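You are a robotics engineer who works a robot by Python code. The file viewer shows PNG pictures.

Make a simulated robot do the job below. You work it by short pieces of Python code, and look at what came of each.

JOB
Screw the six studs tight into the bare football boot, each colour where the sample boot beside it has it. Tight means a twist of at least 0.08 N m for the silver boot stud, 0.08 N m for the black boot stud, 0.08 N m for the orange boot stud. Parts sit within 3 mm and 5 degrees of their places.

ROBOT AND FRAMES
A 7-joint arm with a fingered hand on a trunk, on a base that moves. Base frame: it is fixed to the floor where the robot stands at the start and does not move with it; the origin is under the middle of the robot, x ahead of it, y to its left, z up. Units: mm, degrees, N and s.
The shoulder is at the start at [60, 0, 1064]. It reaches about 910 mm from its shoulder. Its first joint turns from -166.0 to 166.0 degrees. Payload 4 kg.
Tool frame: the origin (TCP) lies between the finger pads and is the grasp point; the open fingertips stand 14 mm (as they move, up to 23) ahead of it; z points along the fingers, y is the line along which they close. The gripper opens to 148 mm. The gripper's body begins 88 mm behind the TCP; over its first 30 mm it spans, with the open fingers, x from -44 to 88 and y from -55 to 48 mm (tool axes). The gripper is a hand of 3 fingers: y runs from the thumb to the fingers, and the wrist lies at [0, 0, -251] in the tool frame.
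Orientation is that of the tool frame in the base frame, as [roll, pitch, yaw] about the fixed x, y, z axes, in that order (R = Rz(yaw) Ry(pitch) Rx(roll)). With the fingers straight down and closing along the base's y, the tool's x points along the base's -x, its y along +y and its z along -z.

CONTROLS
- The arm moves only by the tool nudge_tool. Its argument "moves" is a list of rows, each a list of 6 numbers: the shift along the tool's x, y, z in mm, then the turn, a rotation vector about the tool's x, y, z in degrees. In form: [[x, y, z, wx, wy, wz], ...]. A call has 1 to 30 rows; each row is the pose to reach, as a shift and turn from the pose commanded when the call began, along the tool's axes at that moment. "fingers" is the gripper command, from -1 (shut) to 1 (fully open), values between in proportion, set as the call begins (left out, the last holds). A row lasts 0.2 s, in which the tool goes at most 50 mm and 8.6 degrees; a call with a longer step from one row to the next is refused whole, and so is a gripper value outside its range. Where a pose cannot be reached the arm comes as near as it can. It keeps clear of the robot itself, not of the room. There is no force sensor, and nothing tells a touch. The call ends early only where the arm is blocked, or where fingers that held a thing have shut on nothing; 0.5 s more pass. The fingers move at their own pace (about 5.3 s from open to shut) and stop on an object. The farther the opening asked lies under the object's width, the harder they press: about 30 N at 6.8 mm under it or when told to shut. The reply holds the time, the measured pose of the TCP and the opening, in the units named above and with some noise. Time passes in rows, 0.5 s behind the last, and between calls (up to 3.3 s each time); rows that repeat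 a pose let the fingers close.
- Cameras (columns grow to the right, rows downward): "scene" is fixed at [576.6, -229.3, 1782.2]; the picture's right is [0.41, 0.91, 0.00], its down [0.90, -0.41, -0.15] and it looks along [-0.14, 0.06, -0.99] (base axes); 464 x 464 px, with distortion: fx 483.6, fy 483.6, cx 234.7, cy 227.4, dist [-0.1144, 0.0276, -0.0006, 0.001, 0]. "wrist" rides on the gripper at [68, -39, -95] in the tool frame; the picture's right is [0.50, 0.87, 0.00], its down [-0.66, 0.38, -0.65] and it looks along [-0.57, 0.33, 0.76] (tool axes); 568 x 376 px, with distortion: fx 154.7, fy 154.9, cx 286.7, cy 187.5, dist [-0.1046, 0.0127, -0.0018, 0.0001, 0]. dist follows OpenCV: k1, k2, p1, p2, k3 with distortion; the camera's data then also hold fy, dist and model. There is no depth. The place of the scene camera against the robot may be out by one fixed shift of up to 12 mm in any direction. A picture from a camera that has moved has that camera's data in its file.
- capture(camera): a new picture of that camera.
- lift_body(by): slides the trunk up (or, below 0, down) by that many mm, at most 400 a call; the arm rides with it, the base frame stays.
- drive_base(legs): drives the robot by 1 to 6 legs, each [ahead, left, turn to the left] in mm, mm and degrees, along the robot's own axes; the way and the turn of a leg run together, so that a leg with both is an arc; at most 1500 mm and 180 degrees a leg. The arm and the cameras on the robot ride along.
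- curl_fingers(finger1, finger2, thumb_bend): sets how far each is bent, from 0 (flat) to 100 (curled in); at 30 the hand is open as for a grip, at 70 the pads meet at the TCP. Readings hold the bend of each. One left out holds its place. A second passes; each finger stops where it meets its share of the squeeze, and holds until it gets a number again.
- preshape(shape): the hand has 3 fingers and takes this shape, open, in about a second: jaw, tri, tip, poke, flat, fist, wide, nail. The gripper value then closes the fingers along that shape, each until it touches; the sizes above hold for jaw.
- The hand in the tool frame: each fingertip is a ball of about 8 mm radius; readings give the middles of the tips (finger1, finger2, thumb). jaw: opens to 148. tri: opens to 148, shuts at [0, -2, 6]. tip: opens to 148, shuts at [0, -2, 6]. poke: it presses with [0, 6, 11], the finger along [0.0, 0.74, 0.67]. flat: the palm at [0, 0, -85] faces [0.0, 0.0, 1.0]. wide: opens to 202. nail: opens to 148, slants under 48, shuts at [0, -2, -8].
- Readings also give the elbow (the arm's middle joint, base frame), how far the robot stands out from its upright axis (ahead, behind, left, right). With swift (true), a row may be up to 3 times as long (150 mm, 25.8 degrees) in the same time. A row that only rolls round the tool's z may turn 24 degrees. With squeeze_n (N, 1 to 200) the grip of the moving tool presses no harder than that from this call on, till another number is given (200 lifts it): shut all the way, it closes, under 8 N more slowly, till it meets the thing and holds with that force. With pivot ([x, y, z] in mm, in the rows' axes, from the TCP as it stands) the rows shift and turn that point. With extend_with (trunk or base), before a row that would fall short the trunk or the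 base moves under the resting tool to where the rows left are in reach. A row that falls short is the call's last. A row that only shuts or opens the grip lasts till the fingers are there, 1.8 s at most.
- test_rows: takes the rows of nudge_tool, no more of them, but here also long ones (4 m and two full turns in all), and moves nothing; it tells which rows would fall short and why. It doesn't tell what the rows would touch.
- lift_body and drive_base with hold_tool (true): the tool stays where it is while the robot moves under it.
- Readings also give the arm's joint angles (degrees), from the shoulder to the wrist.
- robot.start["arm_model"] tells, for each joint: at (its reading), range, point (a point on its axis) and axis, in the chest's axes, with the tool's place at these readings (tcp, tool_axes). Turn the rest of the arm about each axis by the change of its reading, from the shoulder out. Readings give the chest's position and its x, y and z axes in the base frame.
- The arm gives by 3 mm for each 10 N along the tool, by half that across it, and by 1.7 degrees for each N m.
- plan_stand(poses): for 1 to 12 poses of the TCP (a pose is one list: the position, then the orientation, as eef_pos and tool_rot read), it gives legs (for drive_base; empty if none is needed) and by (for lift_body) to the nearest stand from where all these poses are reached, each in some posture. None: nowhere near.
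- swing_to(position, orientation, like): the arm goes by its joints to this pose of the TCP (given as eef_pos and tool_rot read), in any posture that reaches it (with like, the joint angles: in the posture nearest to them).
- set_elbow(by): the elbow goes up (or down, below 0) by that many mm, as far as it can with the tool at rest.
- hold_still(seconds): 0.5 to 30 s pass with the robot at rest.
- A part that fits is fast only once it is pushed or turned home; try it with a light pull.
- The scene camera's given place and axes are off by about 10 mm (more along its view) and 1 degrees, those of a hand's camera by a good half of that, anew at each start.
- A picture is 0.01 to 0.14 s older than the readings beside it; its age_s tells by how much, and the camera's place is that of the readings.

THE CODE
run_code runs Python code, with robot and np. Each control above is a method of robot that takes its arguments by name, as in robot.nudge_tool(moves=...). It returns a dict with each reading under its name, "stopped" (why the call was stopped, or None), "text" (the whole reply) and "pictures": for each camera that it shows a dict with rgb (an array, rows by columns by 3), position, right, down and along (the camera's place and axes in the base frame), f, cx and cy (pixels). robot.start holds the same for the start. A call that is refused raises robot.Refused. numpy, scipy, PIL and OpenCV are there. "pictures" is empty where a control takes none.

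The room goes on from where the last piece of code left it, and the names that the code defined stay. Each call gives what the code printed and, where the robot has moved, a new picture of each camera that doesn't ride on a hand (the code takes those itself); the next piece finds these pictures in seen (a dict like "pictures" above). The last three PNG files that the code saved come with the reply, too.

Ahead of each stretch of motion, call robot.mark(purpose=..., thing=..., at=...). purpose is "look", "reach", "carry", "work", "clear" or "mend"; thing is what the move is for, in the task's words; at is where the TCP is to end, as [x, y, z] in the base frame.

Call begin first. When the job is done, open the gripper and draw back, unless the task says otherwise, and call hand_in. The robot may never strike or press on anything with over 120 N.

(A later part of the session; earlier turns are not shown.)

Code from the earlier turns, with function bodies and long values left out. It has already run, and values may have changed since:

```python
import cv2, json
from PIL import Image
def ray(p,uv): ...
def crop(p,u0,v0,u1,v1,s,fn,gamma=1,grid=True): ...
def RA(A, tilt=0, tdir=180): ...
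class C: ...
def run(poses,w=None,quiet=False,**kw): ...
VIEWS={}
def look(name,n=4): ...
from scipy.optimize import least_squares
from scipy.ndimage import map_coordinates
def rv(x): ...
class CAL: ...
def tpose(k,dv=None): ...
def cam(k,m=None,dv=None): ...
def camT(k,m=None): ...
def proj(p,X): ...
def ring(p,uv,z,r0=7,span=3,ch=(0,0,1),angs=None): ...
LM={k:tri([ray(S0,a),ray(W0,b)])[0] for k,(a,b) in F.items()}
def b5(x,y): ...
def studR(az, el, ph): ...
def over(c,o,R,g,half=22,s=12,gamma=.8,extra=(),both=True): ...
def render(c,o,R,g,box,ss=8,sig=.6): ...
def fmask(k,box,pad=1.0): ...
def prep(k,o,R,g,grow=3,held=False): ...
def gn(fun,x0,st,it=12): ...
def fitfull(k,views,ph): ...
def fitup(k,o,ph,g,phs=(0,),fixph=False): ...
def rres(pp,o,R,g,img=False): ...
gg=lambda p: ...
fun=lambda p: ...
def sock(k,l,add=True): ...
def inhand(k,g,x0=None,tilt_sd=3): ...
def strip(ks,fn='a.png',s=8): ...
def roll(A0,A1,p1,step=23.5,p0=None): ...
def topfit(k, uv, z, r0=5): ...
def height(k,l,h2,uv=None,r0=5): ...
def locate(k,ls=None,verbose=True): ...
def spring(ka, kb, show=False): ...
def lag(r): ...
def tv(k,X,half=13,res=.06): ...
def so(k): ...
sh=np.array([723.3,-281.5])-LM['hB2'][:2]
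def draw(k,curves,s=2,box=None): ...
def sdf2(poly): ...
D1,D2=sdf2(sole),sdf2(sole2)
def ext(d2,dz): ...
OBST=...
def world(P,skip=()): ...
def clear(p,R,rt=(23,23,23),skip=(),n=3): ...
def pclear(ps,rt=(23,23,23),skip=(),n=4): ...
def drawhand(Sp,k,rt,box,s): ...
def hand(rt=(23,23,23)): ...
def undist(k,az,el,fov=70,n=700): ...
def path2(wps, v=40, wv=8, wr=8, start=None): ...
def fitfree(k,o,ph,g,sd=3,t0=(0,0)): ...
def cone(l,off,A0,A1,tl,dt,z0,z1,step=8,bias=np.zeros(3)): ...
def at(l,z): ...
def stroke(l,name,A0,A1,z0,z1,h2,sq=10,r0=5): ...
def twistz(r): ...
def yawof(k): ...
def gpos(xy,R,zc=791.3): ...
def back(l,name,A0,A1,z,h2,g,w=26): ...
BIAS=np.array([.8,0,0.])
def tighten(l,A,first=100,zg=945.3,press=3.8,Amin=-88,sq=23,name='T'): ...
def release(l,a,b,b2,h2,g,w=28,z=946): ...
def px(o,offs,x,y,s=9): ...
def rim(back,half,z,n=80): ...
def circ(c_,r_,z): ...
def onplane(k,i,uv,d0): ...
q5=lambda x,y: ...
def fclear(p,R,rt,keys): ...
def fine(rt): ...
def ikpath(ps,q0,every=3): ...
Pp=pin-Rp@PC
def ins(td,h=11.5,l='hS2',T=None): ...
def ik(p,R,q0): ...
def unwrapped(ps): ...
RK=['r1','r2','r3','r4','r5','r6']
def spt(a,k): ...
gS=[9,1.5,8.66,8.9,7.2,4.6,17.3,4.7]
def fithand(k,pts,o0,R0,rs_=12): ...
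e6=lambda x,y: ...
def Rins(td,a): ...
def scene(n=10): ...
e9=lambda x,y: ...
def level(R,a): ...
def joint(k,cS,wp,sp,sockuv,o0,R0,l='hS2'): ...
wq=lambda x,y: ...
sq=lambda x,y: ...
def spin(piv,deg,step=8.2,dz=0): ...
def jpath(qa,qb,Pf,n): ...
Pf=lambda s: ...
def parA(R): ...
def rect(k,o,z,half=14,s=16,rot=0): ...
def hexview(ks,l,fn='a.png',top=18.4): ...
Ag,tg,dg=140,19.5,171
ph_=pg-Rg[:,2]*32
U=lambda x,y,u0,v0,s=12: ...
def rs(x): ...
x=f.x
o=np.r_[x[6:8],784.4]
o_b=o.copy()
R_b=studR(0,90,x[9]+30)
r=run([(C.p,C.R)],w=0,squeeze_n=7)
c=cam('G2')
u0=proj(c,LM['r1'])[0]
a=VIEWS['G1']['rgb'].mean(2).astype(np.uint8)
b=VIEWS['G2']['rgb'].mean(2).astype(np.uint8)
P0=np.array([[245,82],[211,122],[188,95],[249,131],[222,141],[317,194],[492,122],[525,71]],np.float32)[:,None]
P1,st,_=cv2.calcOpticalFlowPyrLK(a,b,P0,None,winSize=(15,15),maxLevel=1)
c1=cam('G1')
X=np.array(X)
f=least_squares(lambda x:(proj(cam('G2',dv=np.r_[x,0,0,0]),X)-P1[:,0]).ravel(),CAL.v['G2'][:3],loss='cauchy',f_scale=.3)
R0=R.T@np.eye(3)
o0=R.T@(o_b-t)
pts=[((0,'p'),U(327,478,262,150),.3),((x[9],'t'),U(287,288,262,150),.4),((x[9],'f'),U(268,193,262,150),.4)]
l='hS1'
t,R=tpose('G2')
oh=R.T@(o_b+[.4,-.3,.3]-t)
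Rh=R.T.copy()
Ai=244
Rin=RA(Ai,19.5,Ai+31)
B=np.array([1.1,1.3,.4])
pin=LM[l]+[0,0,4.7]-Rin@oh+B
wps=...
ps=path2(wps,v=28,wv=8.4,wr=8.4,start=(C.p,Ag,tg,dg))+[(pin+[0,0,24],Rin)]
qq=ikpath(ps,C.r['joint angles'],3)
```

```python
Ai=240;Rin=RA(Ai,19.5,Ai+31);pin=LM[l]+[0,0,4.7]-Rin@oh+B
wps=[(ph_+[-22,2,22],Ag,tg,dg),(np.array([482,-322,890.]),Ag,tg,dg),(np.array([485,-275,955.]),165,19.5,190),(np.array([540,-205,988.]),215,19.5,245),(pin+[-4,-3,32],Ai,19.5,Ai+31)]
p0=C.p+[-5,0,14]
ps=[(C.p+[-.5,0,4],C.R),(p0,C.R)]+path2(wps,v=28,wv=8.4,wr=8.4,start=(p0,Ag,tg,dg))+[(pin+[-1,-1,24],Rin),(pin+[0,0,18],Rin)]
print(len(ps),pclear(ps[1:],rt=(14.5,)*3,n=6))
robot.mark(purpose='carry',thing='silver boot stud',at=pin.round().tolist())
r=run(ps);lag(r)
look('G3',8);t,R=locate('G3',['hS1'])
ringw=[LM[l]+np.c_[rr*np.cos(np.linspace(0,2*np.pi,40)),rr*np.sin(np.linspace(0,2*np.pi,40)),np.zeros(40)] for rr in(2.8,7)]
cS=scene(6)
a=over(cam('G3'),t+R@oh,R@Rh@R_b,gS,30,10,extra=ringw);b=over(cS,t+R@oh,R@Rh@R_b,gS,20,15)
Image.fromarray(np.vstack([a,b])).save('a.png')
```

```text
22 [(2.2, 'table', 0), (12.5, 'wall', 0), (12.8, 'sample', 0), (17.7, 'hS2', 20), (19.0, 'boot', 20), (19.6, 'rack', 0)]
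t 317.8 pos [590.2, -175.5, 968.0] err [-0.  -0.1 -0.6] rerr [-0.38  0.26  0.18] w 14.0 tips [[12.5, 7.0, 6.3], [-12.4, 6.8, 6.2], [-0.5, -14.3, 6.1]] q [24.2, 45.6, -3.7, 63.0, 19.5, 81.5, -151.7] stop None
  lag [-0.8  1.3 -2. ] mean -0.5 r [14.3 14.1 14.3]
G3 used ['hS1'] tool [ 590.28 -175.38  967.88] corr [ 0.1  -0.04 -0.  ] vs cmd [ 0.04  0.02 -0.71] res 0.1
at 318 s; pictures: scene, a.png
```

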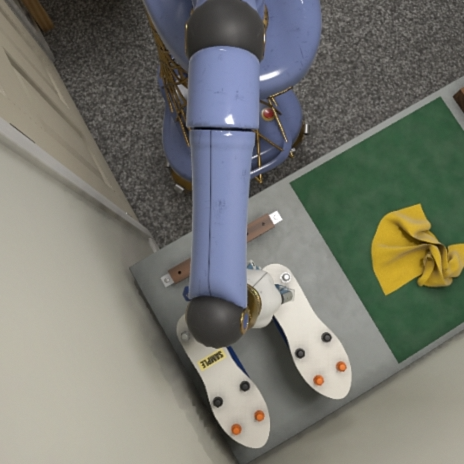

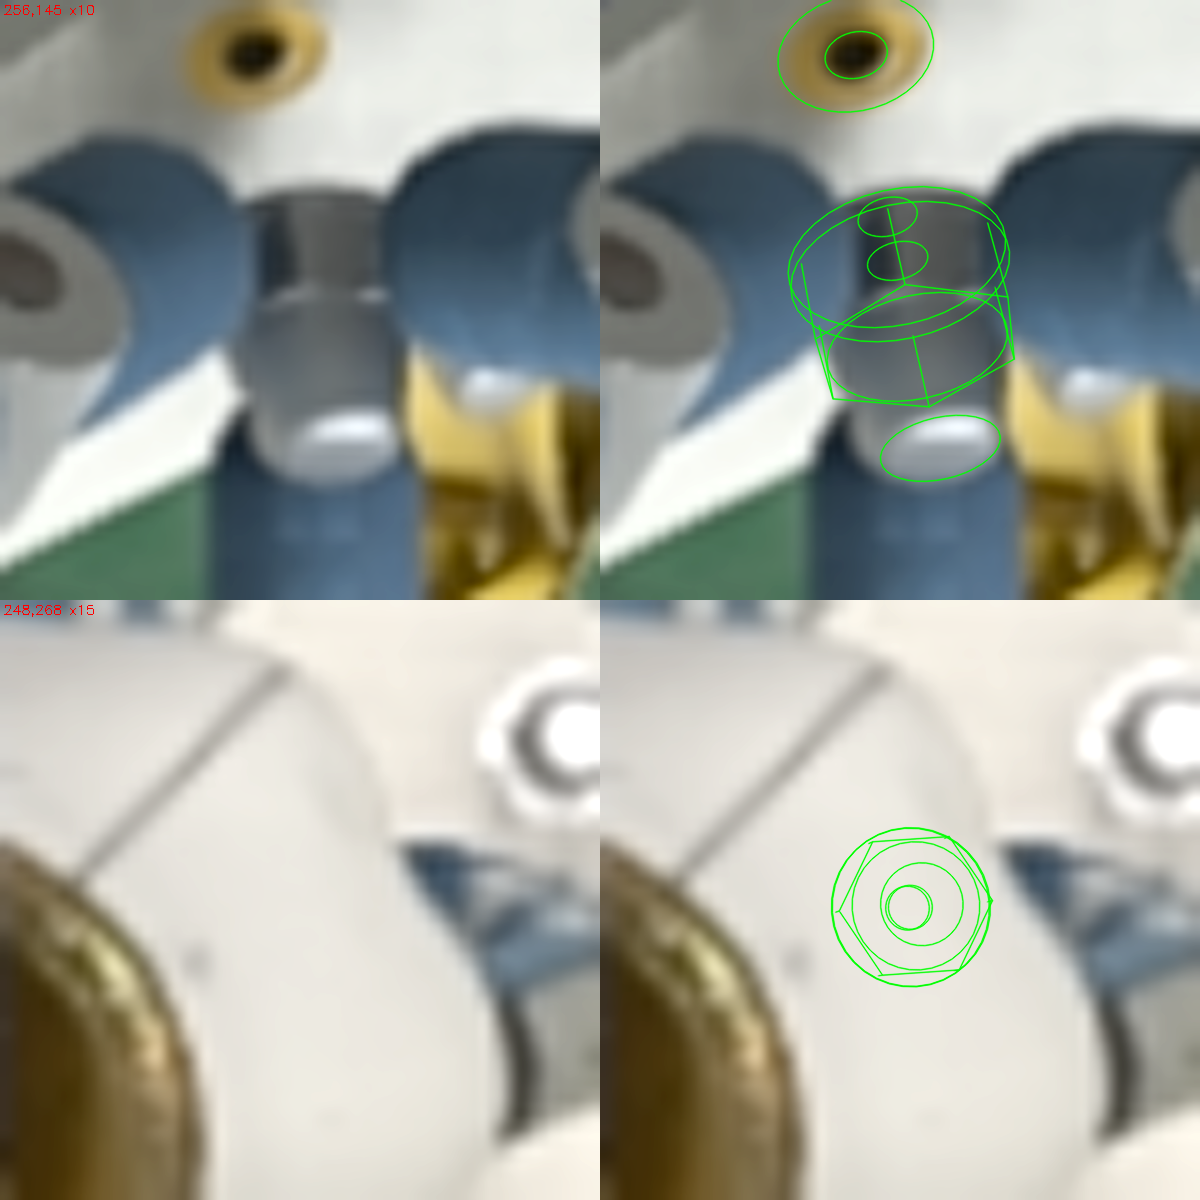

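```python
def zoom(k,u0=272,v0=158,u1=302,v1=197,s=18):
    im=VIEWS[k]['rgb'].astype(np.float32)[v0:v1,u0:u1];ref=VIEWS[k]['rgb'][165:192,281:294];lo,hi=np.percentile(ref,[1,92])
    im=cv2.resize(im,None,fx=s,fy=s,interpolation=cv2.INTER_CUBIC);im=np.clip((im-lo)/(hi-lo)*190+25,0,255).astype(np.uint8)
    for u in range(u0+3,u1,5): cv2.line(im,(int((u-u0+.5)*s),0),(int((u-u0+.5)*s),8),(255,0,0),1);cv2.putText(im,str(u),(int((u-u0+.5)*s)-12,20),0,.4,(255,0,0),1)
    for v in range(v0+2,v1,5): cv2.line(im,(0,int((v-v0+.5)*s)),(8,int((v-v0+.5)*s)),(255,0,0),1);cv2.putText(im,str(v),(10,int((v-v0+.5)*s)+4),0,.4,(255,0,0),1)
    return im
Image.fromarray(np.hstack([zoom(k) for k in('G1','G2','G3')])).save('a.png')
Image.fromarray(np.hstack([zoom(k) for k in('F2','F4','F14')])).save('b.png')
```

```text
at 318 s; pictures: a.png, b.png
```

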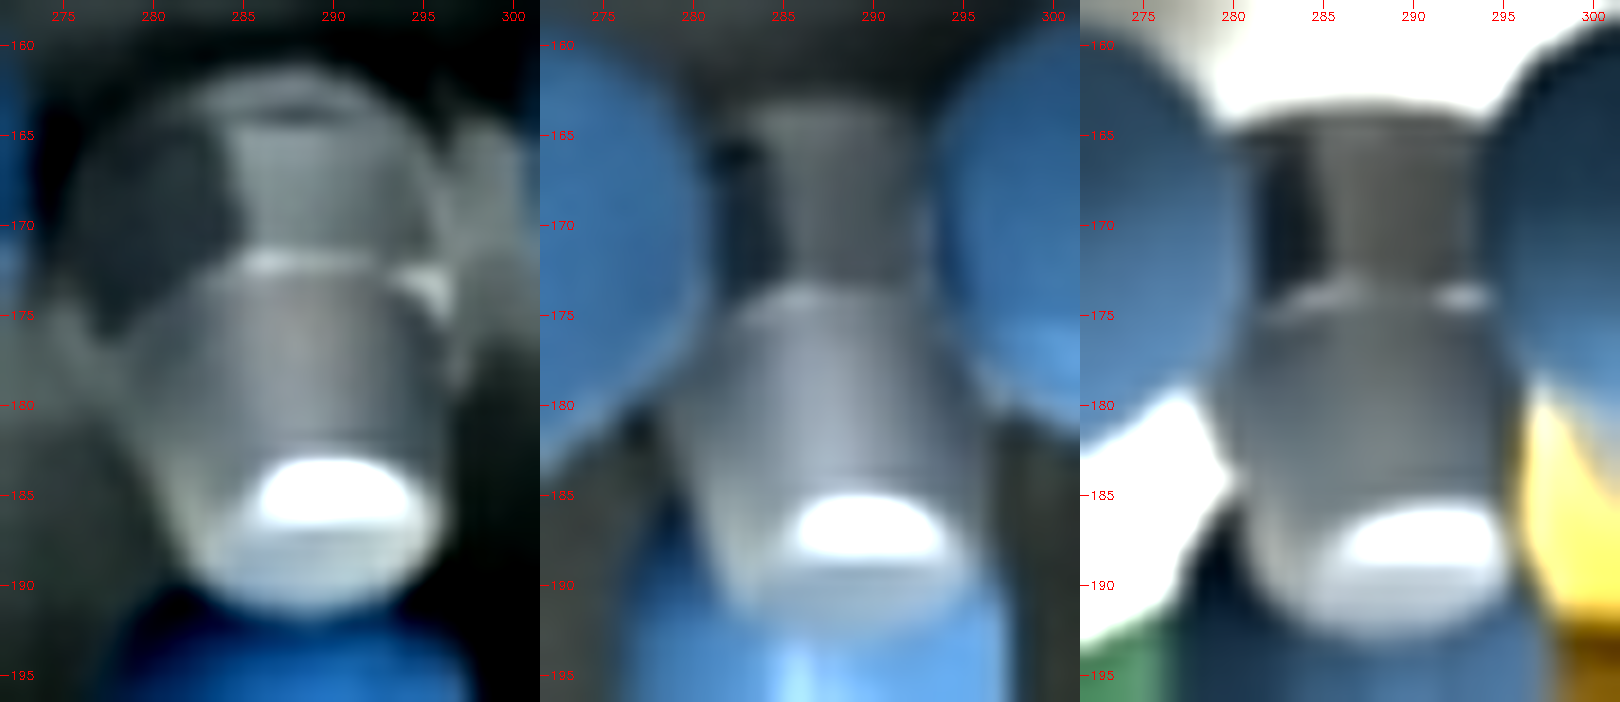

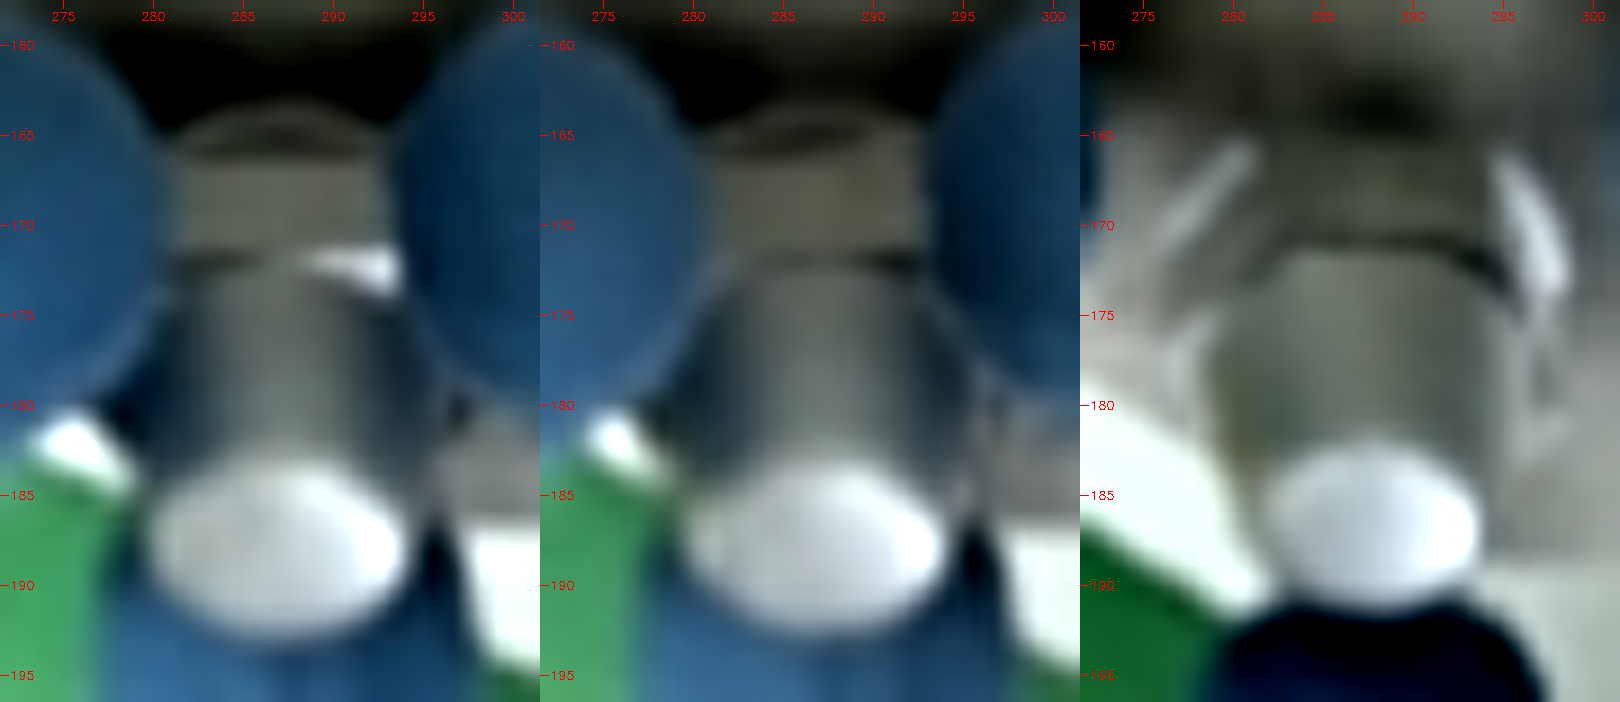

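```python
def fit3(k,pts,o0,R0,sr=3.5,sp=.6):
    c=camT(k);g=o0+R0[:,2]*9
    def ps_(x):
        R=rv(x[3:])@R0;return g+x[:3]-R[:,2]*9,R
    def rs(x):
        o,R=ps_(x);return np.r_[np.concatenate([(proj(c,o+R@(spt(*a) if isinstance(a,tuple) else np.array([0,0,a])))[0]-uv)/sd for a,uv,sd in pts]),x[:3]/sp,x[3:]/sr]
    f=least_squares(rs,np.zeros(6));o,R=ps_(f.x);T=np.array(VIEWS[k]['r']['fingertips']);Q=(T-o)@R
    print('change',f.x.round(2),'res',f.fun.round(1),'tips r',np.hypot(Q[:,0],Q[:,1]).round(1),'z',Q[:,2].round(1),'az',np.degrees(np.arctan2(Q[:,1],Q[:,0])).round()-148);return o,R
oh2,Rh2=fit3('G3',[(17.75,(288.15,189.1),.3),((148.2,'t'),(285.9,173.4),.4),((148.2,'f'),(284.2,165.5),.5)],oh,Rh)
t,R=tpose('G3');print('axis',(R@Rh2)[:,2].round(3),'shank-socket',(t+R@(oh2-4.7*Rh2[:,2])-LM[l]).round(2),'old',(t+R@(oh-4.7*Rh[:,2])-LM[l]).round(2))
print(Rins(271,Rh2[:,2])[1:])
```

```text
change [-0.36 -0.31  0.01 -1.03  1.82  2.23] res [ 0.5  0.5 -0.6 -0.5  0.3 -0.3 -0.6 -0.5  0.  -0.3  0.5  0.6] tips r [15.4 11.3 15.1] z [ 8.9 14.1  6.1] az [ -59. -190. -309.]
axis [0.055 0.009 0.998] shank-socket [ 0.84  1.1  17.64] old [ 1.02  1.18 17.66]
(np.float64(248.6718178249948), np.float64(19.780567285534403))
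at 318 s; pictures: none, as the robot has not moved
```

```python
oh=oh2-camT('G3')['along']*.35;Rh=Rh2;se=oh-4.7*Rh[:,2]
L=level(R,Rh[:,2]);Rn=L@C.R;tn=LM[l]+[0,0,3.6]-L@R@se;Pn=C.p+(tn-t)
r=run([(C.p+(Pn-C.p)*.45,Rn),(C.p+(Pn-C.p)*.85,Rn),(Pn,Rn)]);lag(r)
look('G4',8);t,R=locate('G4',['hS1']);print('shank-socket',(t+R@se-LM[l]).round(2),(R@Rh)[:,2].round(3))
a=over(cam('G4'),t+R@oh,R@Rh@R_b,gS,24,14,extra=ringw)
Image.fromarray(a).save('a.png');Image.fromarray(np.hstack([zoom(k,v0=153) for k in('G3','G4')])).save('b.png')
```

```text
t 318.9 pos [587.8, -177.6, 953.2] err [-0.6 -1.2 -1.1] rerr [-0.31  0.11 -0.04] w 13.6 tips [[12.5, 7.0, 6.3], [-13.7, 6.4, 6.4], [-0.5, -14.3, 6.1]] q [25.7, 43.8, -2.7, 69.0, 21.1, 75.5, -155.1] stop None
  lag [-0.8  5.  -2. ] mean 0.7 r [14.3 15.1 14.3]
G4 used [] tool [ 587.74 -177.35  953.02] corr [0. 0. 0.] vs cmd [-0.66 -0.95 -1.29] res 0
shank-socket [-0.66 -0.95  3.03] [-0.002 -0.001  1.   ]
at 319 s; pictures: scene, a.png, b.png
```

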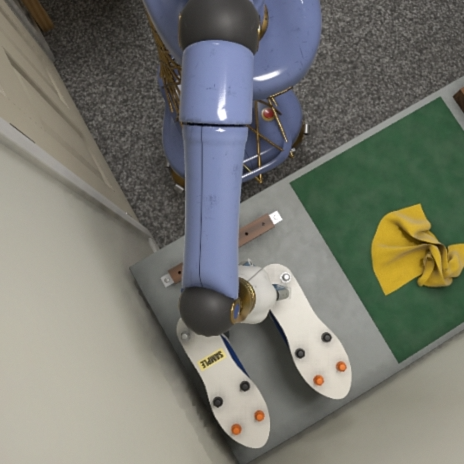

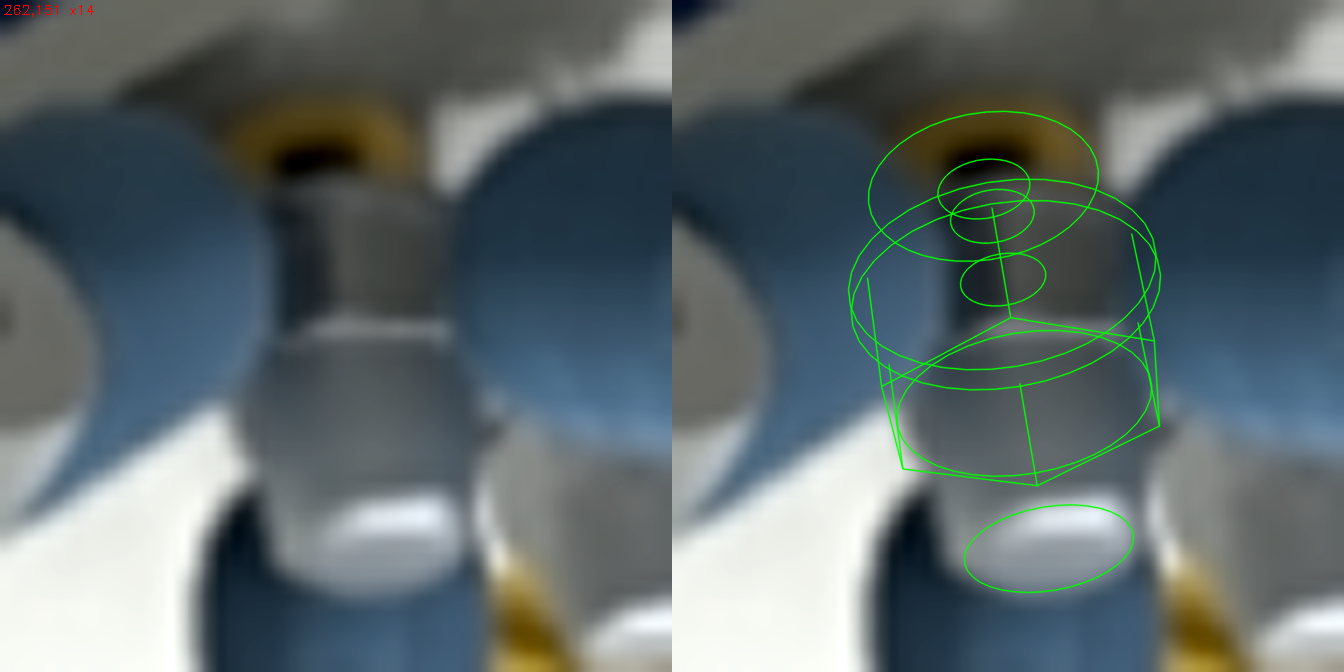

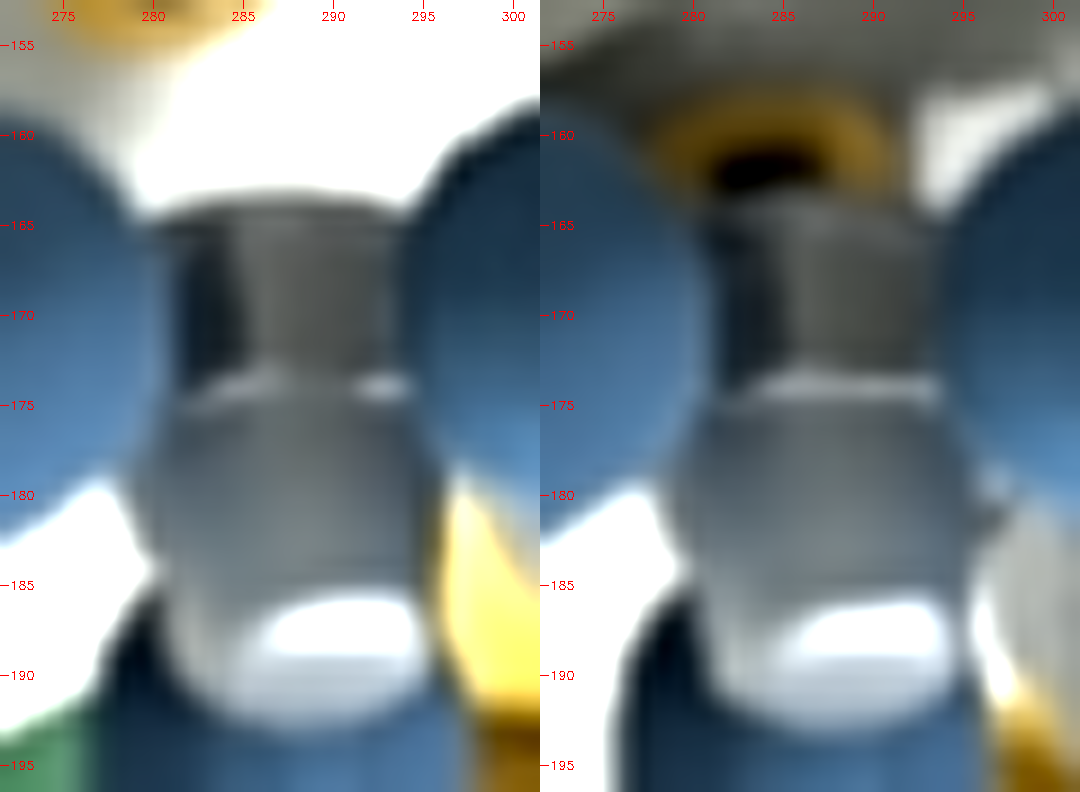

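```python
P0_=C.p.copy()+[-.1,0,0]
r=run([(P0_+[0,0,-2.2],Rn),(P0_+[0,0,-4.2],Rn),(P0_+[0,0,-6.1],Rn)]);lag(r)
look('G5',8)
def track(ka,kb,verbose=True):
    # shift of the tool between two pictures, from features on the soles and the table
    def nm(g):
        g=cv2.GaussianBlur(np.log(g+8),(0,0),.8);g=g-cv2.GaussianBlur(g,(0,0),5);return np.clip(128+g*200,0,255).astype(np.uint8)
    ga,gb=[nm(VIEWS[k]['rgb'].mean(2)) for k in(ka,kb)];ca=cam(ka)
    X=np.array([LM[k] for k in RK]+[LM[k]+[0,0,12] for k in('hB1','hB2','hO1','hO2')]+[LM[k]+np.r_[sh,12] for k in('hS1','hS2','hB1','hB2')])
    ua=proj(ca,X);ub=proj(cam(kb,dv=np.zeros(6)),X);ok=((X-ca['position'])@ca['along']>20)&(ua[:,0]>10)&(ua[:,0]<556)&(ua[:,1]>8)&(ua[:,1]<150)
    X,ua,ub=X[ok],ua[ok],ub[ok]
    p1,st,_=cv2.calcOpticalFlowPyrLK(ga,gb,ua[:,None].astype(np.float32),ub[:,None].astype(np.float32),winSize=(11,11),maxLevel=0,flags=cv2.OPTFLOW_USE_INITIAL_FLOW)
    f=least_squares(lambda x:np.r_[(proj(cam(kb,dv=x),X)-p1[:,0]).ravel()/.1,x[:3]/.7,x[3:]/.08],np.zeros(6),loss='soft_l1');CAL.v[kb]=f.x
    if verbose: print(ka,kb,len(X),'moved',(tpose(kb)[0]-tpose(ka)[0]).round(2),'cmd',(VIEWS[kb]['cp']-VIEWS[ka]['cp']).round(2),f.fun.round(1))
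track('G3','G4');track('G4','G5')
for k in('G4','G5'):
    t,R=tpose(k);print(k,'shank-socket',(t+R@se-LM[l]).round(2))
a=over(cam('G5'),t+R@oh,R@Rh@R_b,gS,24,14,extra=ringw)
Image.fromarray(a).save('a.png');Image.fromarray(np.hstack([zoom(k,v0=153) for k in('G4','G5')])).save('b.png')
Image.fromarray(cv2.resize(np.clip(VIEWS['G5']['rgb'],0,255).astype(np.uint8),None,fx=2,fy=2,interpolation=cv2.INTER_CUBIC)).save('c.png')
```

```text
t 319.7 pos [588.5, -177.4, 947.7] err [ 0.2 -1.  -0.5] rerr [-0.31  0.11 -0.04] w 14.2 tips [[13.0, 6.7, 4.3], [-12.6, 7.4, 5.0], [-0.5, -14.3, 6.1]] q [25.7, 44.2, -2.6, 69.2, 21.1, 74.9, -155.3] stop None
  lag [-2.7 -0.4 -2. ] mean -1.7 r [14.6 14.6 14.3]
G3 G4 3 moved [ -2.35  -1.98 -14.1 ] cmd [ -1.85  -1.   -14.28] [-0.4  0.  -0.2 -0.8  0.9  1.4  0.3 -0.   1.1  0.4  0.1  0.3]
G4 G5 3 moved [ 0.04  0.22 -4.47] cmd [-0.1  0.  -6.1] [-0.  -0.1 -0.1 -0.2  0.3  0.4 -0.9 -0.4  0.7  0.   0.4  0.1]
G4 shank-socket [-0.46 -0.95  3.79]
G5 shank-socket [-0.41 -0.74 -0.69]
at 320 s; pictures: scene, a.png, b.png, c.png
```

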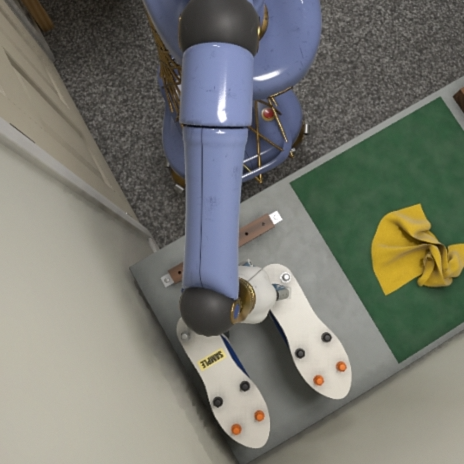

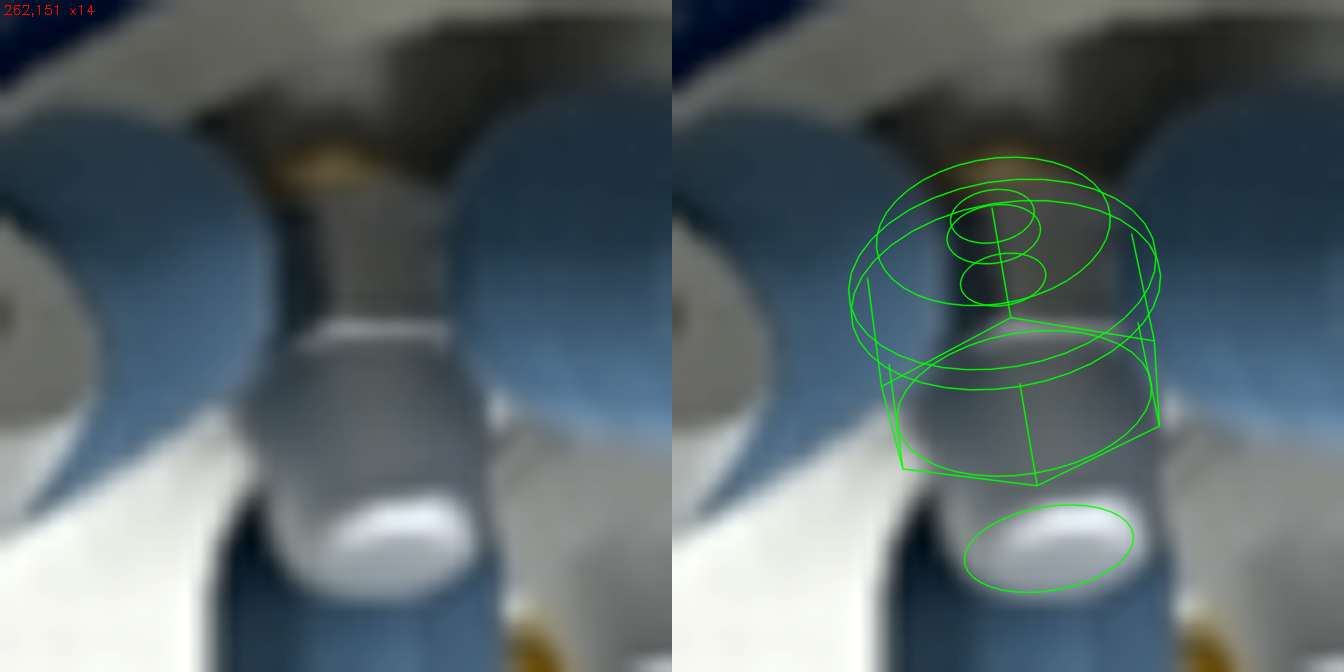

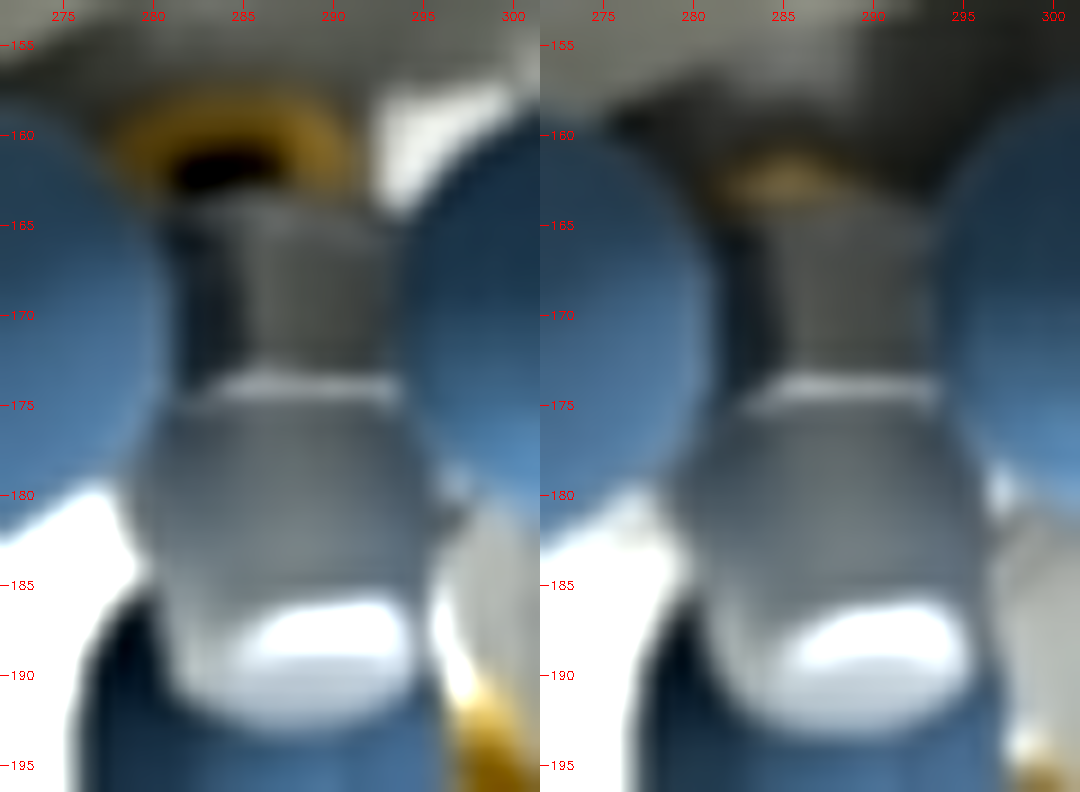

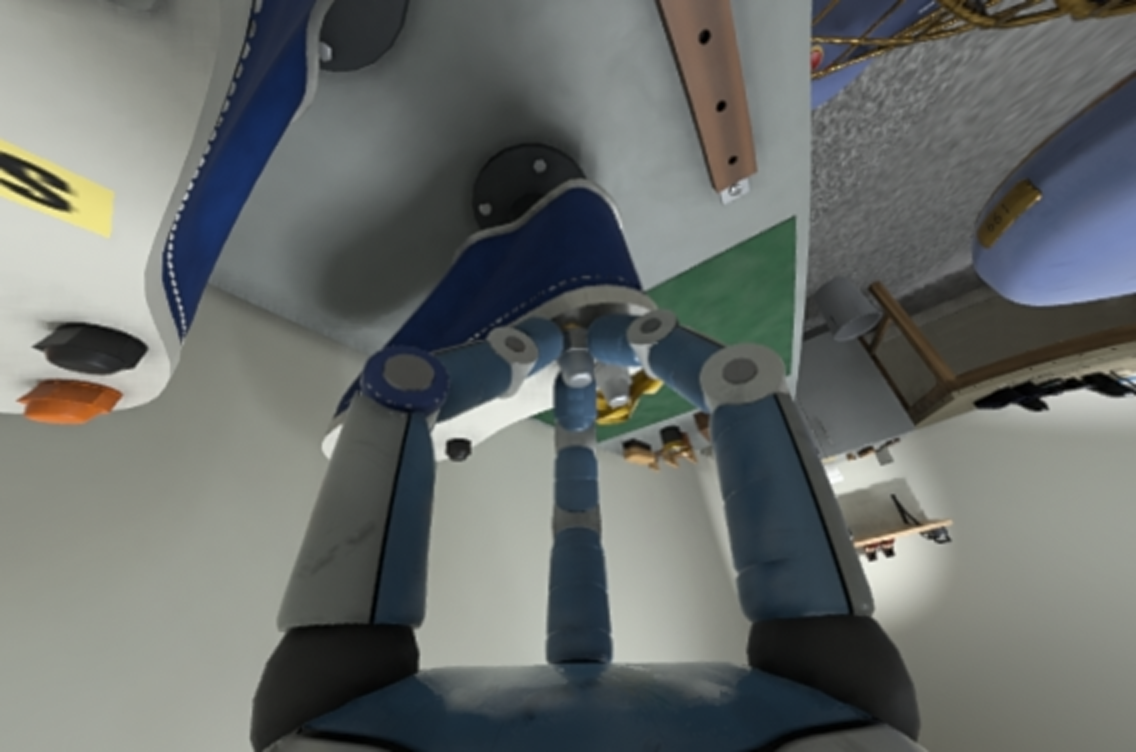

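```python
piv=C.p+C.R@se
angs=np.r_[3,np.arange(10,60,7.),64,66]
ps=[(piv+np.array([.25,.45,-.2])*min(1,a/20)+rv([0,0,-a])@(C.p-piv),rv([0,0,-a])@C.R) for a in angs]
print(parA(ps[-1][1]),fclear(ps[-1][0]+[-.4,-.8,.5],ps[-1][1],(14.3,)*3,['hS2']))
robot.mark(purpose='work',thing='silver boot stud',at=ps[-1][0].round().tolist())
r=run(ps);lag(r);look('G6',8);t,R=locate('G6',RK);print('shank-socket',(t+R@se-LM[l]).round(2),(R@Rh)[:,2].round(3))
a=over(cam('G6'),t+R@oh,R@Rh@R_b,gS,24,14,extra=ringw)
Image.fromarray(a).save('a.png');Image.fromarray(np.hstack([zoom(k,v0=153) for k in('G5','G6')])).save('b.png')
```

```text
(np.float64(174.54652489810854), np.float64(20.202147185409963), np.float64(-163.69010942837247)) {'hS2': (2.7, 'f0l0')}
t 322.3 pos [585.7, -172.3, 948.1] err [0.1 0.3 0.1] rerr [-0.41 -0.02  0.54] w 14.8 tips [[12.5, 6.7, 4.5], [-12.9, 6.8, 6.0], [0.2, -13.8, 5.2]] q [11.9, 29.3, -16.5, 97.3, 31.7, 43.1, -101.7] stop None
  lag [-1.8  2.2  0.8] mean 0.4 r [14.2 14.6 13.8]
G6 used [] tool [ 586.   -173.07  947.97] corr [0. 0. 0.] vs cmd [ 0.37 -0.47 -0.04] res 0
shank-socket [ 0.58 -0.02 -2.  ] [-0.009  0.008  1.   ]
at 322 s; pictures: scene, a.png, b.png
```

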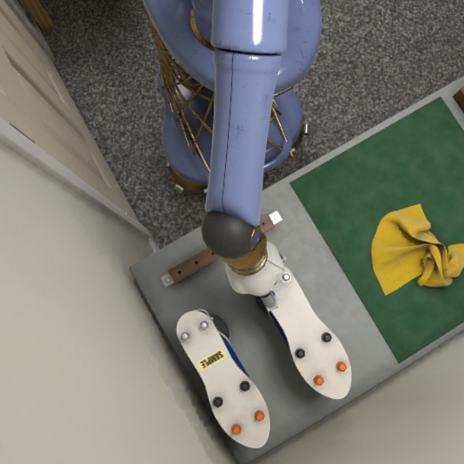

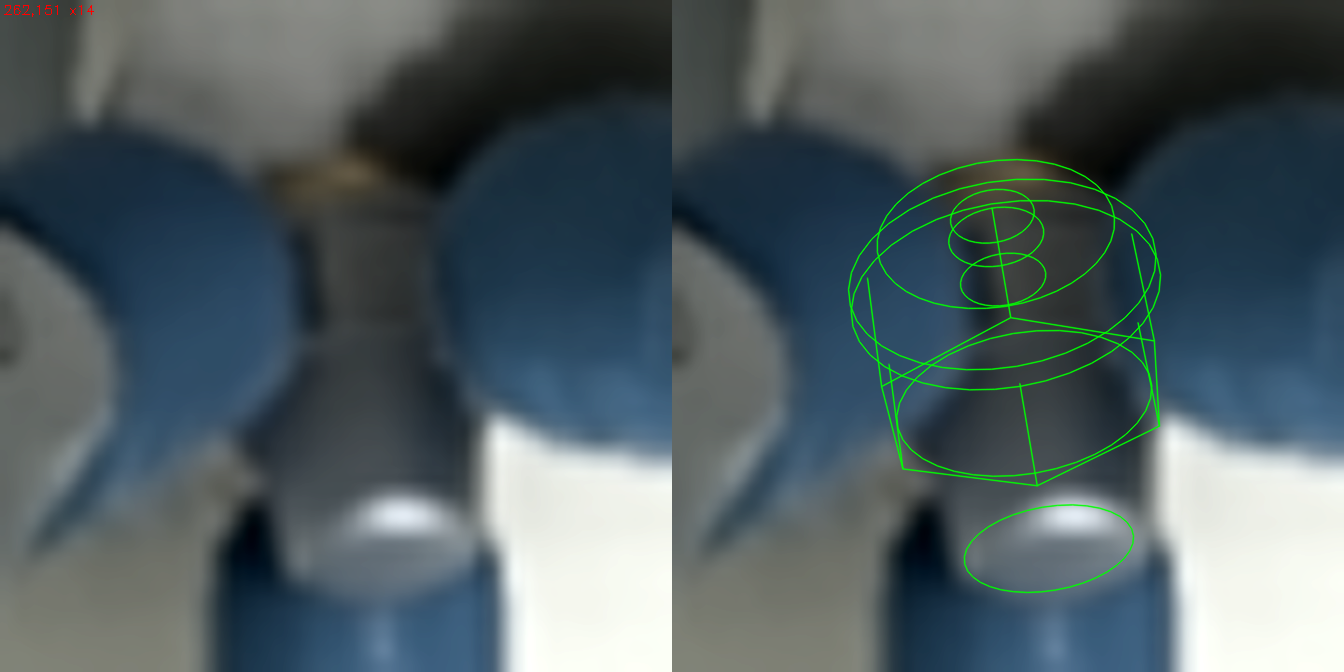

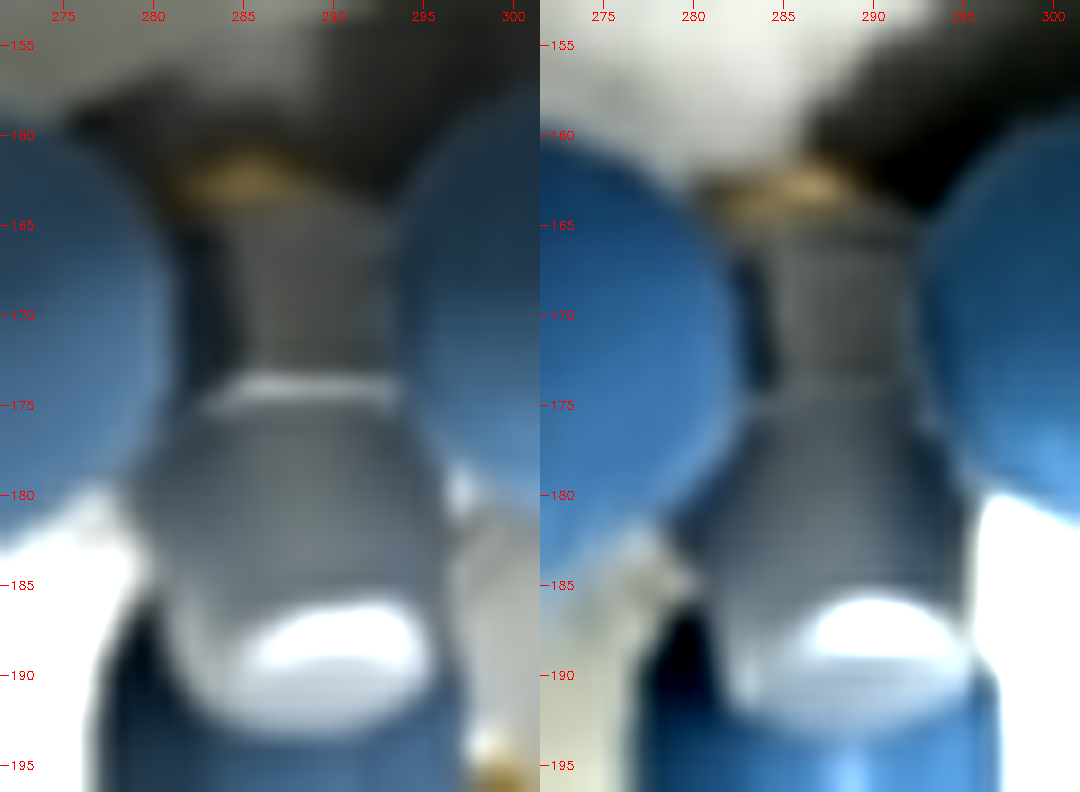

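```python
Pp=C.p.copy();r=run([(Pp+[0,0,2],C.R),(Pp+[0,0,3.6],C.R)]);lag(r);look('G7',8);track('G6','G7')
Image.fromarray(np.hstack([zoom(k,v0=153) for k in('G6','G7')])).save('b.png')
```

```text
t 323.1 pos [585.3, -173.3, 948.9] err [-0.3 -0.7 -2.7] rerr [-0.35  0.06  0.54] w 12.9 tips [[11.4, 7.0, 5.7], [-12.4, 7.3, 6.6], [0.8, -14.1, 6.0]] q [11.8, 29.2, -16.6, 97.0, 31.5, 43.5, -101.5] stop None
  lag [ 1.6 -0.5  3.2] mean 1.4 r [13.4 14.4 14.1]
Traceback (most recent call last):
  File "code142", line 1, in <module>
    Pp=C.p.copy();r=run([(Pp+[0,0,2],C.R),(Pp+[0,0,3.6],C.R)]);lag(r);look('G7',8);track('G6','G7')
                                                                                   ~~~~~^^^^^^^^^^^
  File "code140", line 12, in track
    p1,st,_=cv2.calcOpticalFlowPyrLK(ga,gb,ua[:,None].astype(np.float32),ub[:,None].astype(np.float32),winSize=(11,11),maxLevel=0,flags=cv2.OPTFLOW_USE_INITIAL_FLOW)
            ~~~~~~~~~~~~~~~~~~~~~~~~^^^^^^^^^^^^^^^^^^^^^^^^^^^^^^^^^^^^^^^^^^^^^^^^^^^^^^^^^^^^^^^^^^^^^^^^^^^^^^^^^^^^^^^^^^^^^^^^^^^^^^^^^^^^^^^^^^^^^^^^^^^^^^^^^
cv2.error: OpenCV(4.12.0) :-1: error: (-5:Bad argument) in function 'calcOpticalFlowPyrLK'
> Overload resolution failed:
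>  - Layout of the output array nextPts is incompatible with cv::Mat
>  - Expected Ptr<cv::UMat> for argument 'nextPts'
at 323 s; pictures: scene
```

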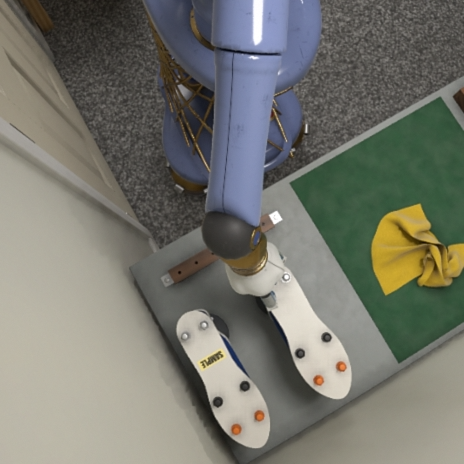

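```python
Image.fromarray(np.hstack([zoom(k,v0=153) for k in('G6','G7')])).save('b.png')
def nclear(p,R,rt,lagd=0):
    H,tag=fine(rt);Pw=H[:,:3]@R.T+p-LM['hS2'];rr=np.hypot(Pw[:,0],Pw[:,1]);z=Pw[:,2]
    prof=np.array([(a,b) for (a0,b0),(a1,b1) in zip([(0,18.6),(5.5,18.4),(7.3,9.2),(8.7,9.2)],[(5.5,18.4),(7.3,9.2),(8.7,9.2),(9,0)]) for a,b in zip(np.linspace(a0,a1,12),np.linspace(b0,b1,12))])
    d=np.hypot(rr[:,None]-prof[:,0],z[:,None]-prof[:,1]).min(1)-H[:,3];return round(float(d.min()),1),tag[d.argmin()]
for z in(943,945,946.5,948,949,950,951,952):
    print(z,[(rt,min(nclear(np.r_[LM[l][:2],z],RA(A_),(rt,)*3) for A_ in range(0,360,5))) for rt in(12.5,14,17,19,21)])
for A_ in range(-85,280,10): print(A_,nclear(np.r_[LM[l][:2],944.5],RA(A_),(13.5,)*3),nclear(np.r_[LM[l][:2],945.5],RA(A_),(20,)*3))
```

```text
943 [(12.5, (-4.1, 'f0l0')), (14, (-4.3, 'f0l0')), (17, (-6.4, 'f0l0')), (19, (-7.2, 'f0l0')), (21, (-8.7, 'f0l0'))]
945 [(12.5, (-2.8, 'f0l0')), (14, (-3.0, 'f0l0')), (17, (-4.8, 'f0l0')), (19, (-6.5, 'f0l0')), (21, (-7.6, 'f0l0'))]
946.5 [(12.5, (-1.7, 'f0l0')), (14, (-1.8, 'f0l0')), (17, (-4.0, 'f0l0')), (19, (-5.4, 'f0l0')), (21, (-6.1, 'f0l0'))]
948 [(12.5, (-0.4, 'f0l0')), (14, (-0.7, 'f0l0')), (17, (-3.0, 'f0l0')), (19, (-4.1, 'f0l0')), (21, (-5.7, 'f0l0'))]
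949 [(12.5, (0.2, 'f0l0')), (14, (-0.1, 'f0l0')), (17, (-2.2, 'f0l0')), (19, (-3.5, 'f0l0')), (21, (-5.1, 'f0l0'))]
950 [(12.5, (0.9, 'f0l0')), (14, (0.5, 'f0l0')), (17, (-1.4, 'f0l0')), (19, (-2.9, 'f0l0')), (21, (-4.4, 'f0l0'))]
951 [(12.5, (1.6, 'f0l0')), (14, (1.3, 'f0l0')), (17, (-0.7, 'f0l0')), (19, (-2.3, 'f0l0')), (21, (-3.6, 'f0l0'))]
952 [(12.5, (2.3, 'f0l0')), (14, (2.0, 'f0l0')), (17, (-0.1, 'f0l0')), (19, (-1.6, 'f0l0')), (21, (-2.7, 'f0l0'))]
-85 (-3.3, 'f1l0') (-6.8, 'f1l0')
-75 (-2.1, 'f1l0') (-5.1, 'f1l0')
-65 (1.2, 'f1l0') (-0.6, 'f1l0')
-55 (5.6, 'f1l0') (3.9, 'f1l0')
-45 (9.1, 'f1l0') (7.7, 'f1l0')
-35 (12.3, 'f1l0') (11.6, 'f1l0')
-25 (15.3, 'f1l0') (15.1, 'f2l0')
-15 (12.8, 'f2l0') (11.6, 'f2l0')
-5 (10.2, 'f2l0') (8.0, 'f2l0')
5 (7.8, 'f2l0') (4.6, 'f2l0')
15 (5.4, 'f2l0') (1.7, 'f2l0')
25 (3.5, 'f2l0') (-1.2, 'f2l0')
35 (2.9, 'f2l0') (-2.3, 'f2l0')
45 (3.6, 'f2l0') (-1.2, 'f2l0')
55 (5.5, 'f2l0') (1.8, 'f2l0')
65 (7.9, 'f2l0') (4.7, 'f2l0')
75 (10.3, 'f2l0') (8.1, 'f2l0')
85 (12.8, 'f2l0') (11.7, 'f2l0')
95 (15.2, 'f0l0') (15.1, 'f0l0')
105 (12.2, 'f0l0') (11.5, 'f0l0')
115 (9.0, 'f0l0') (7.6, 'f0l0')
125 (5.5, 'f0l0') (3.7, 'f0l0')
135 (1.1, 'f0l0') (-0.7, 'f0l0')
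145 (-2.1, 'f0l0') (-5.2, 'f0l0')
155 (-3.3, 'f0l0') (-6.8, 'f0l0')
165 (-2.1, 'f0l0') (-5.1, 'f0l0')
175 (1.2, 'f0l0') (-0.6, 'f0l0')
185 (5.6, 'f0l0') (3.9, 'f0l0')
195 (9.1, 'f0l0') (7.7, 'f0l0')
205 (12.3, 'f0l0') (11.6, 'f0l0')
215 (15.2, 'f1l0') (15.1, 'f1l0')
225 (12.2, 'f1l0') (11.5, 'f1l0')
235 (9.0, 'f1l0') (7.6, 'f1l0')
245 (5.5, 'f1l0') (3.7, 'f1l0')
255 (1.1, 'f1l0') (-0.7, 'f1l0')
265 (-2.1, 'f1l0') (-5.2, 'f1l0')
275 (-3.3, 'f1l0') (-6.8, 'f1l0')
at 323 s; pictures: b.png
```

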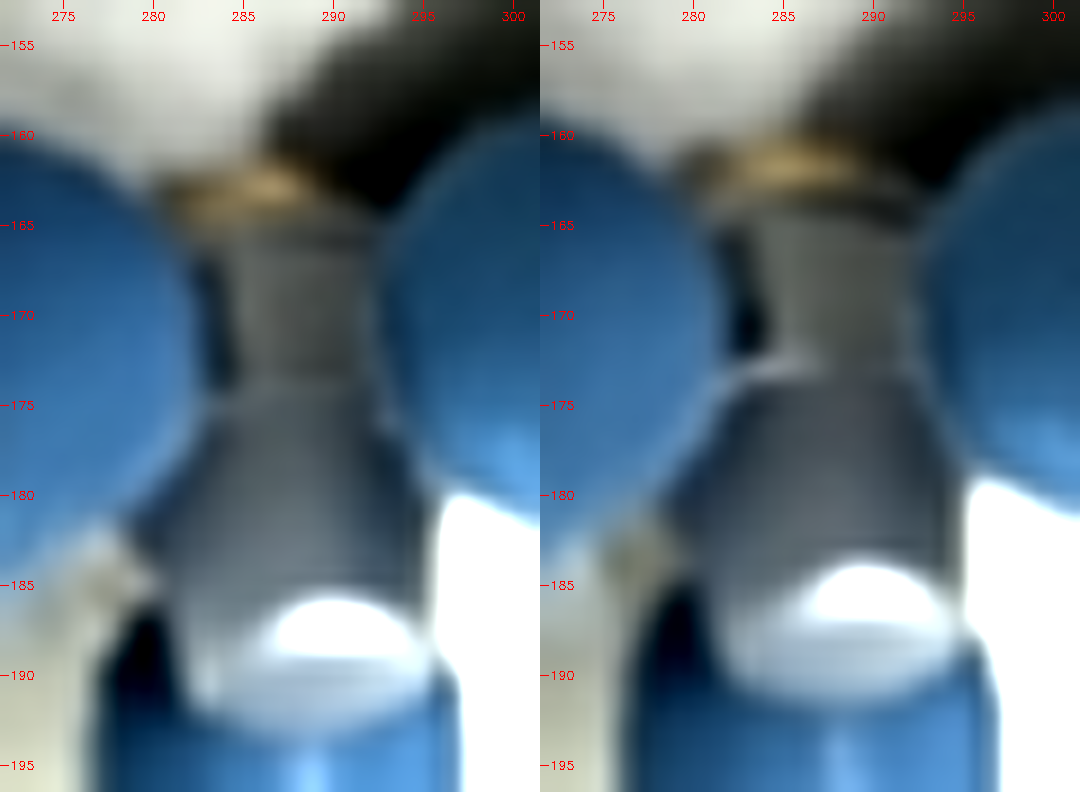

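```python
def sclear(p,R,rt,l_='hS1',dz=3.1):
    return nclear(p+LM['hS2']-LM[l_]-[0,0,dz],R,rt)
for rt in(14,18,19,20,21): print(rt,nclear(C.p+[0,-.5,-.5],C.R,(rt,)*3),sclear(C.p+[0,-.5,-.5],C.R,(rt,)*3))
A0,tl,td=parA(C.R);BIAS[:]=[.7,1.0,.4]
ps=path2([(C.p+[.8,.3,4],A0+7,tl*.88,td),(at(l,957),215,tl*.35,td),(at(l,952.5),247,0,td)],v=4,wv=8.3,wr=8.3,start=(C.p,A0,tl,td))
for p,R in ps: print(p.round(1),np.round(parA(R)),nclear(p-BIAS,R,(19.5,)*3),sclear(p-BIAS,R,(19.5,)*3))
```

```text
14 (6.6, 'f0l0') (-3.4, 'f2l0')
18 (4.5, 'f0l0') (0.4, 'f2l0')
19 (4.1, 'f0l0') (1.3, 'f2l0')
20 (3.6, 'f0l0') (2.3, 'f2l0')
21 (3.1, 'f0l0') (3.2, 'f2l0')
[ 586.  -172.5  953.4] [ 178.   19. -164.] (5.8, 'f0l0') (2.0, 'f1l0')
[ 586.7 -172.2  955.8] [ 184.   17. -164.] (8.0, 'f0l0') (2.6, 'f2l0')
[ 587.6 -172.1  956.2] [ 192.   15. -164.] (9.6, 'f0l0') (2.7, 'f2l0')
[ 588.4 -171.9  956.5] [ 199.   12. -164.] (11.6, 'f0l0') (3.0, 'f2l0')
[ 589.2 -171.8  956.9] [ 206.   10. -164.] (13.7, 'f0l0') (3.0, 'f0l0')
[ 590.  -171.6  957.3] [ 213.    8. -164.] (16.0, 'f0l0') (2.9, 'f0l0')
[ 590.2 -171.6  956.6] [ 221.    6. -164.] (16.5, 'f1l0') (2.7, 'f0l0')
[ 590.2 -171.6  955.5] [ 228.    4. -164.] (13.4, 'f1l0') (2.5, 'f0l0')
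[ 590.2 -171.6  954.5] [ 236.    2. -164.] (10.5, 'f1l0') (2.4, 'f0l0')
[ 590.2 -171.6  953.4] [ 243.    1. -164.] (7.1, 'f1l0') (2.4, 'f0l0')
[ 590.2 -171.6  952.9] [247.   0. -53.] (5.4, 'f1l0') (2.4, 'f1l0')
at 323 s; pictures: none, as the robot has not moved
```

```python
robot.mark(purpose='work',thing='silver boot stud',at=[590,-173,953])
run([(C.p,C.R)],w=26,squeeze_n=10,quiet=True)
r=run(ps);look('H0',6);height('H0',l,19,r0=4.6)
h,lg=stroke(l,'H1',247,-58,952.5,952.2,19,sq=11,r0=4.6)
strip(['H0','H1'],s=12)
```

```text
t 326.8 pos [588.7, -173.8, 951.9] err [-1.5 -2.2 -1. ] rerr [-0.4  0.2  0.1] w 25.1 tips [[17.7, 10.0, 5.9], [-17.9, 11.0, 6.6], [0.7, -20.5, 5.1]] q [12.7, 39.0, -8.8, 75.5, 5.7, 65.9, -149.1] stop None
H0 top px [286.49 182.63] r 4.5 top over sole 20.32 side miss 0.11
t 331.0 pos [590.0, -171.9, 953.8] err [-0.2 -0.3  1.2] rerr [-0.3  -0.01  0.4 ] w 8.0 tips [[9.7, 6.0, 4.5], [-9.2, 5.9, 5.1], [-1.2, -10.3, 6.0]] q [-17.4, 57.6, -69.3, 75.6, 52.9, 80.7, 128.5] stop None
  lag [ 1.7 -2.7 -6.6] mean -2.5 r [11.4 10.9 10.4]
H1 used [] tool [ 589.9  -172.3   953.37] corr [0. 0. 0.] vs cmd [-0.27 -0.71  0.77] res 0
H1 top px [287.96 180.79] r 4.23 top over sole 19.61 side miss 0.46
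at 331 s; pictures: scene, a.png
```

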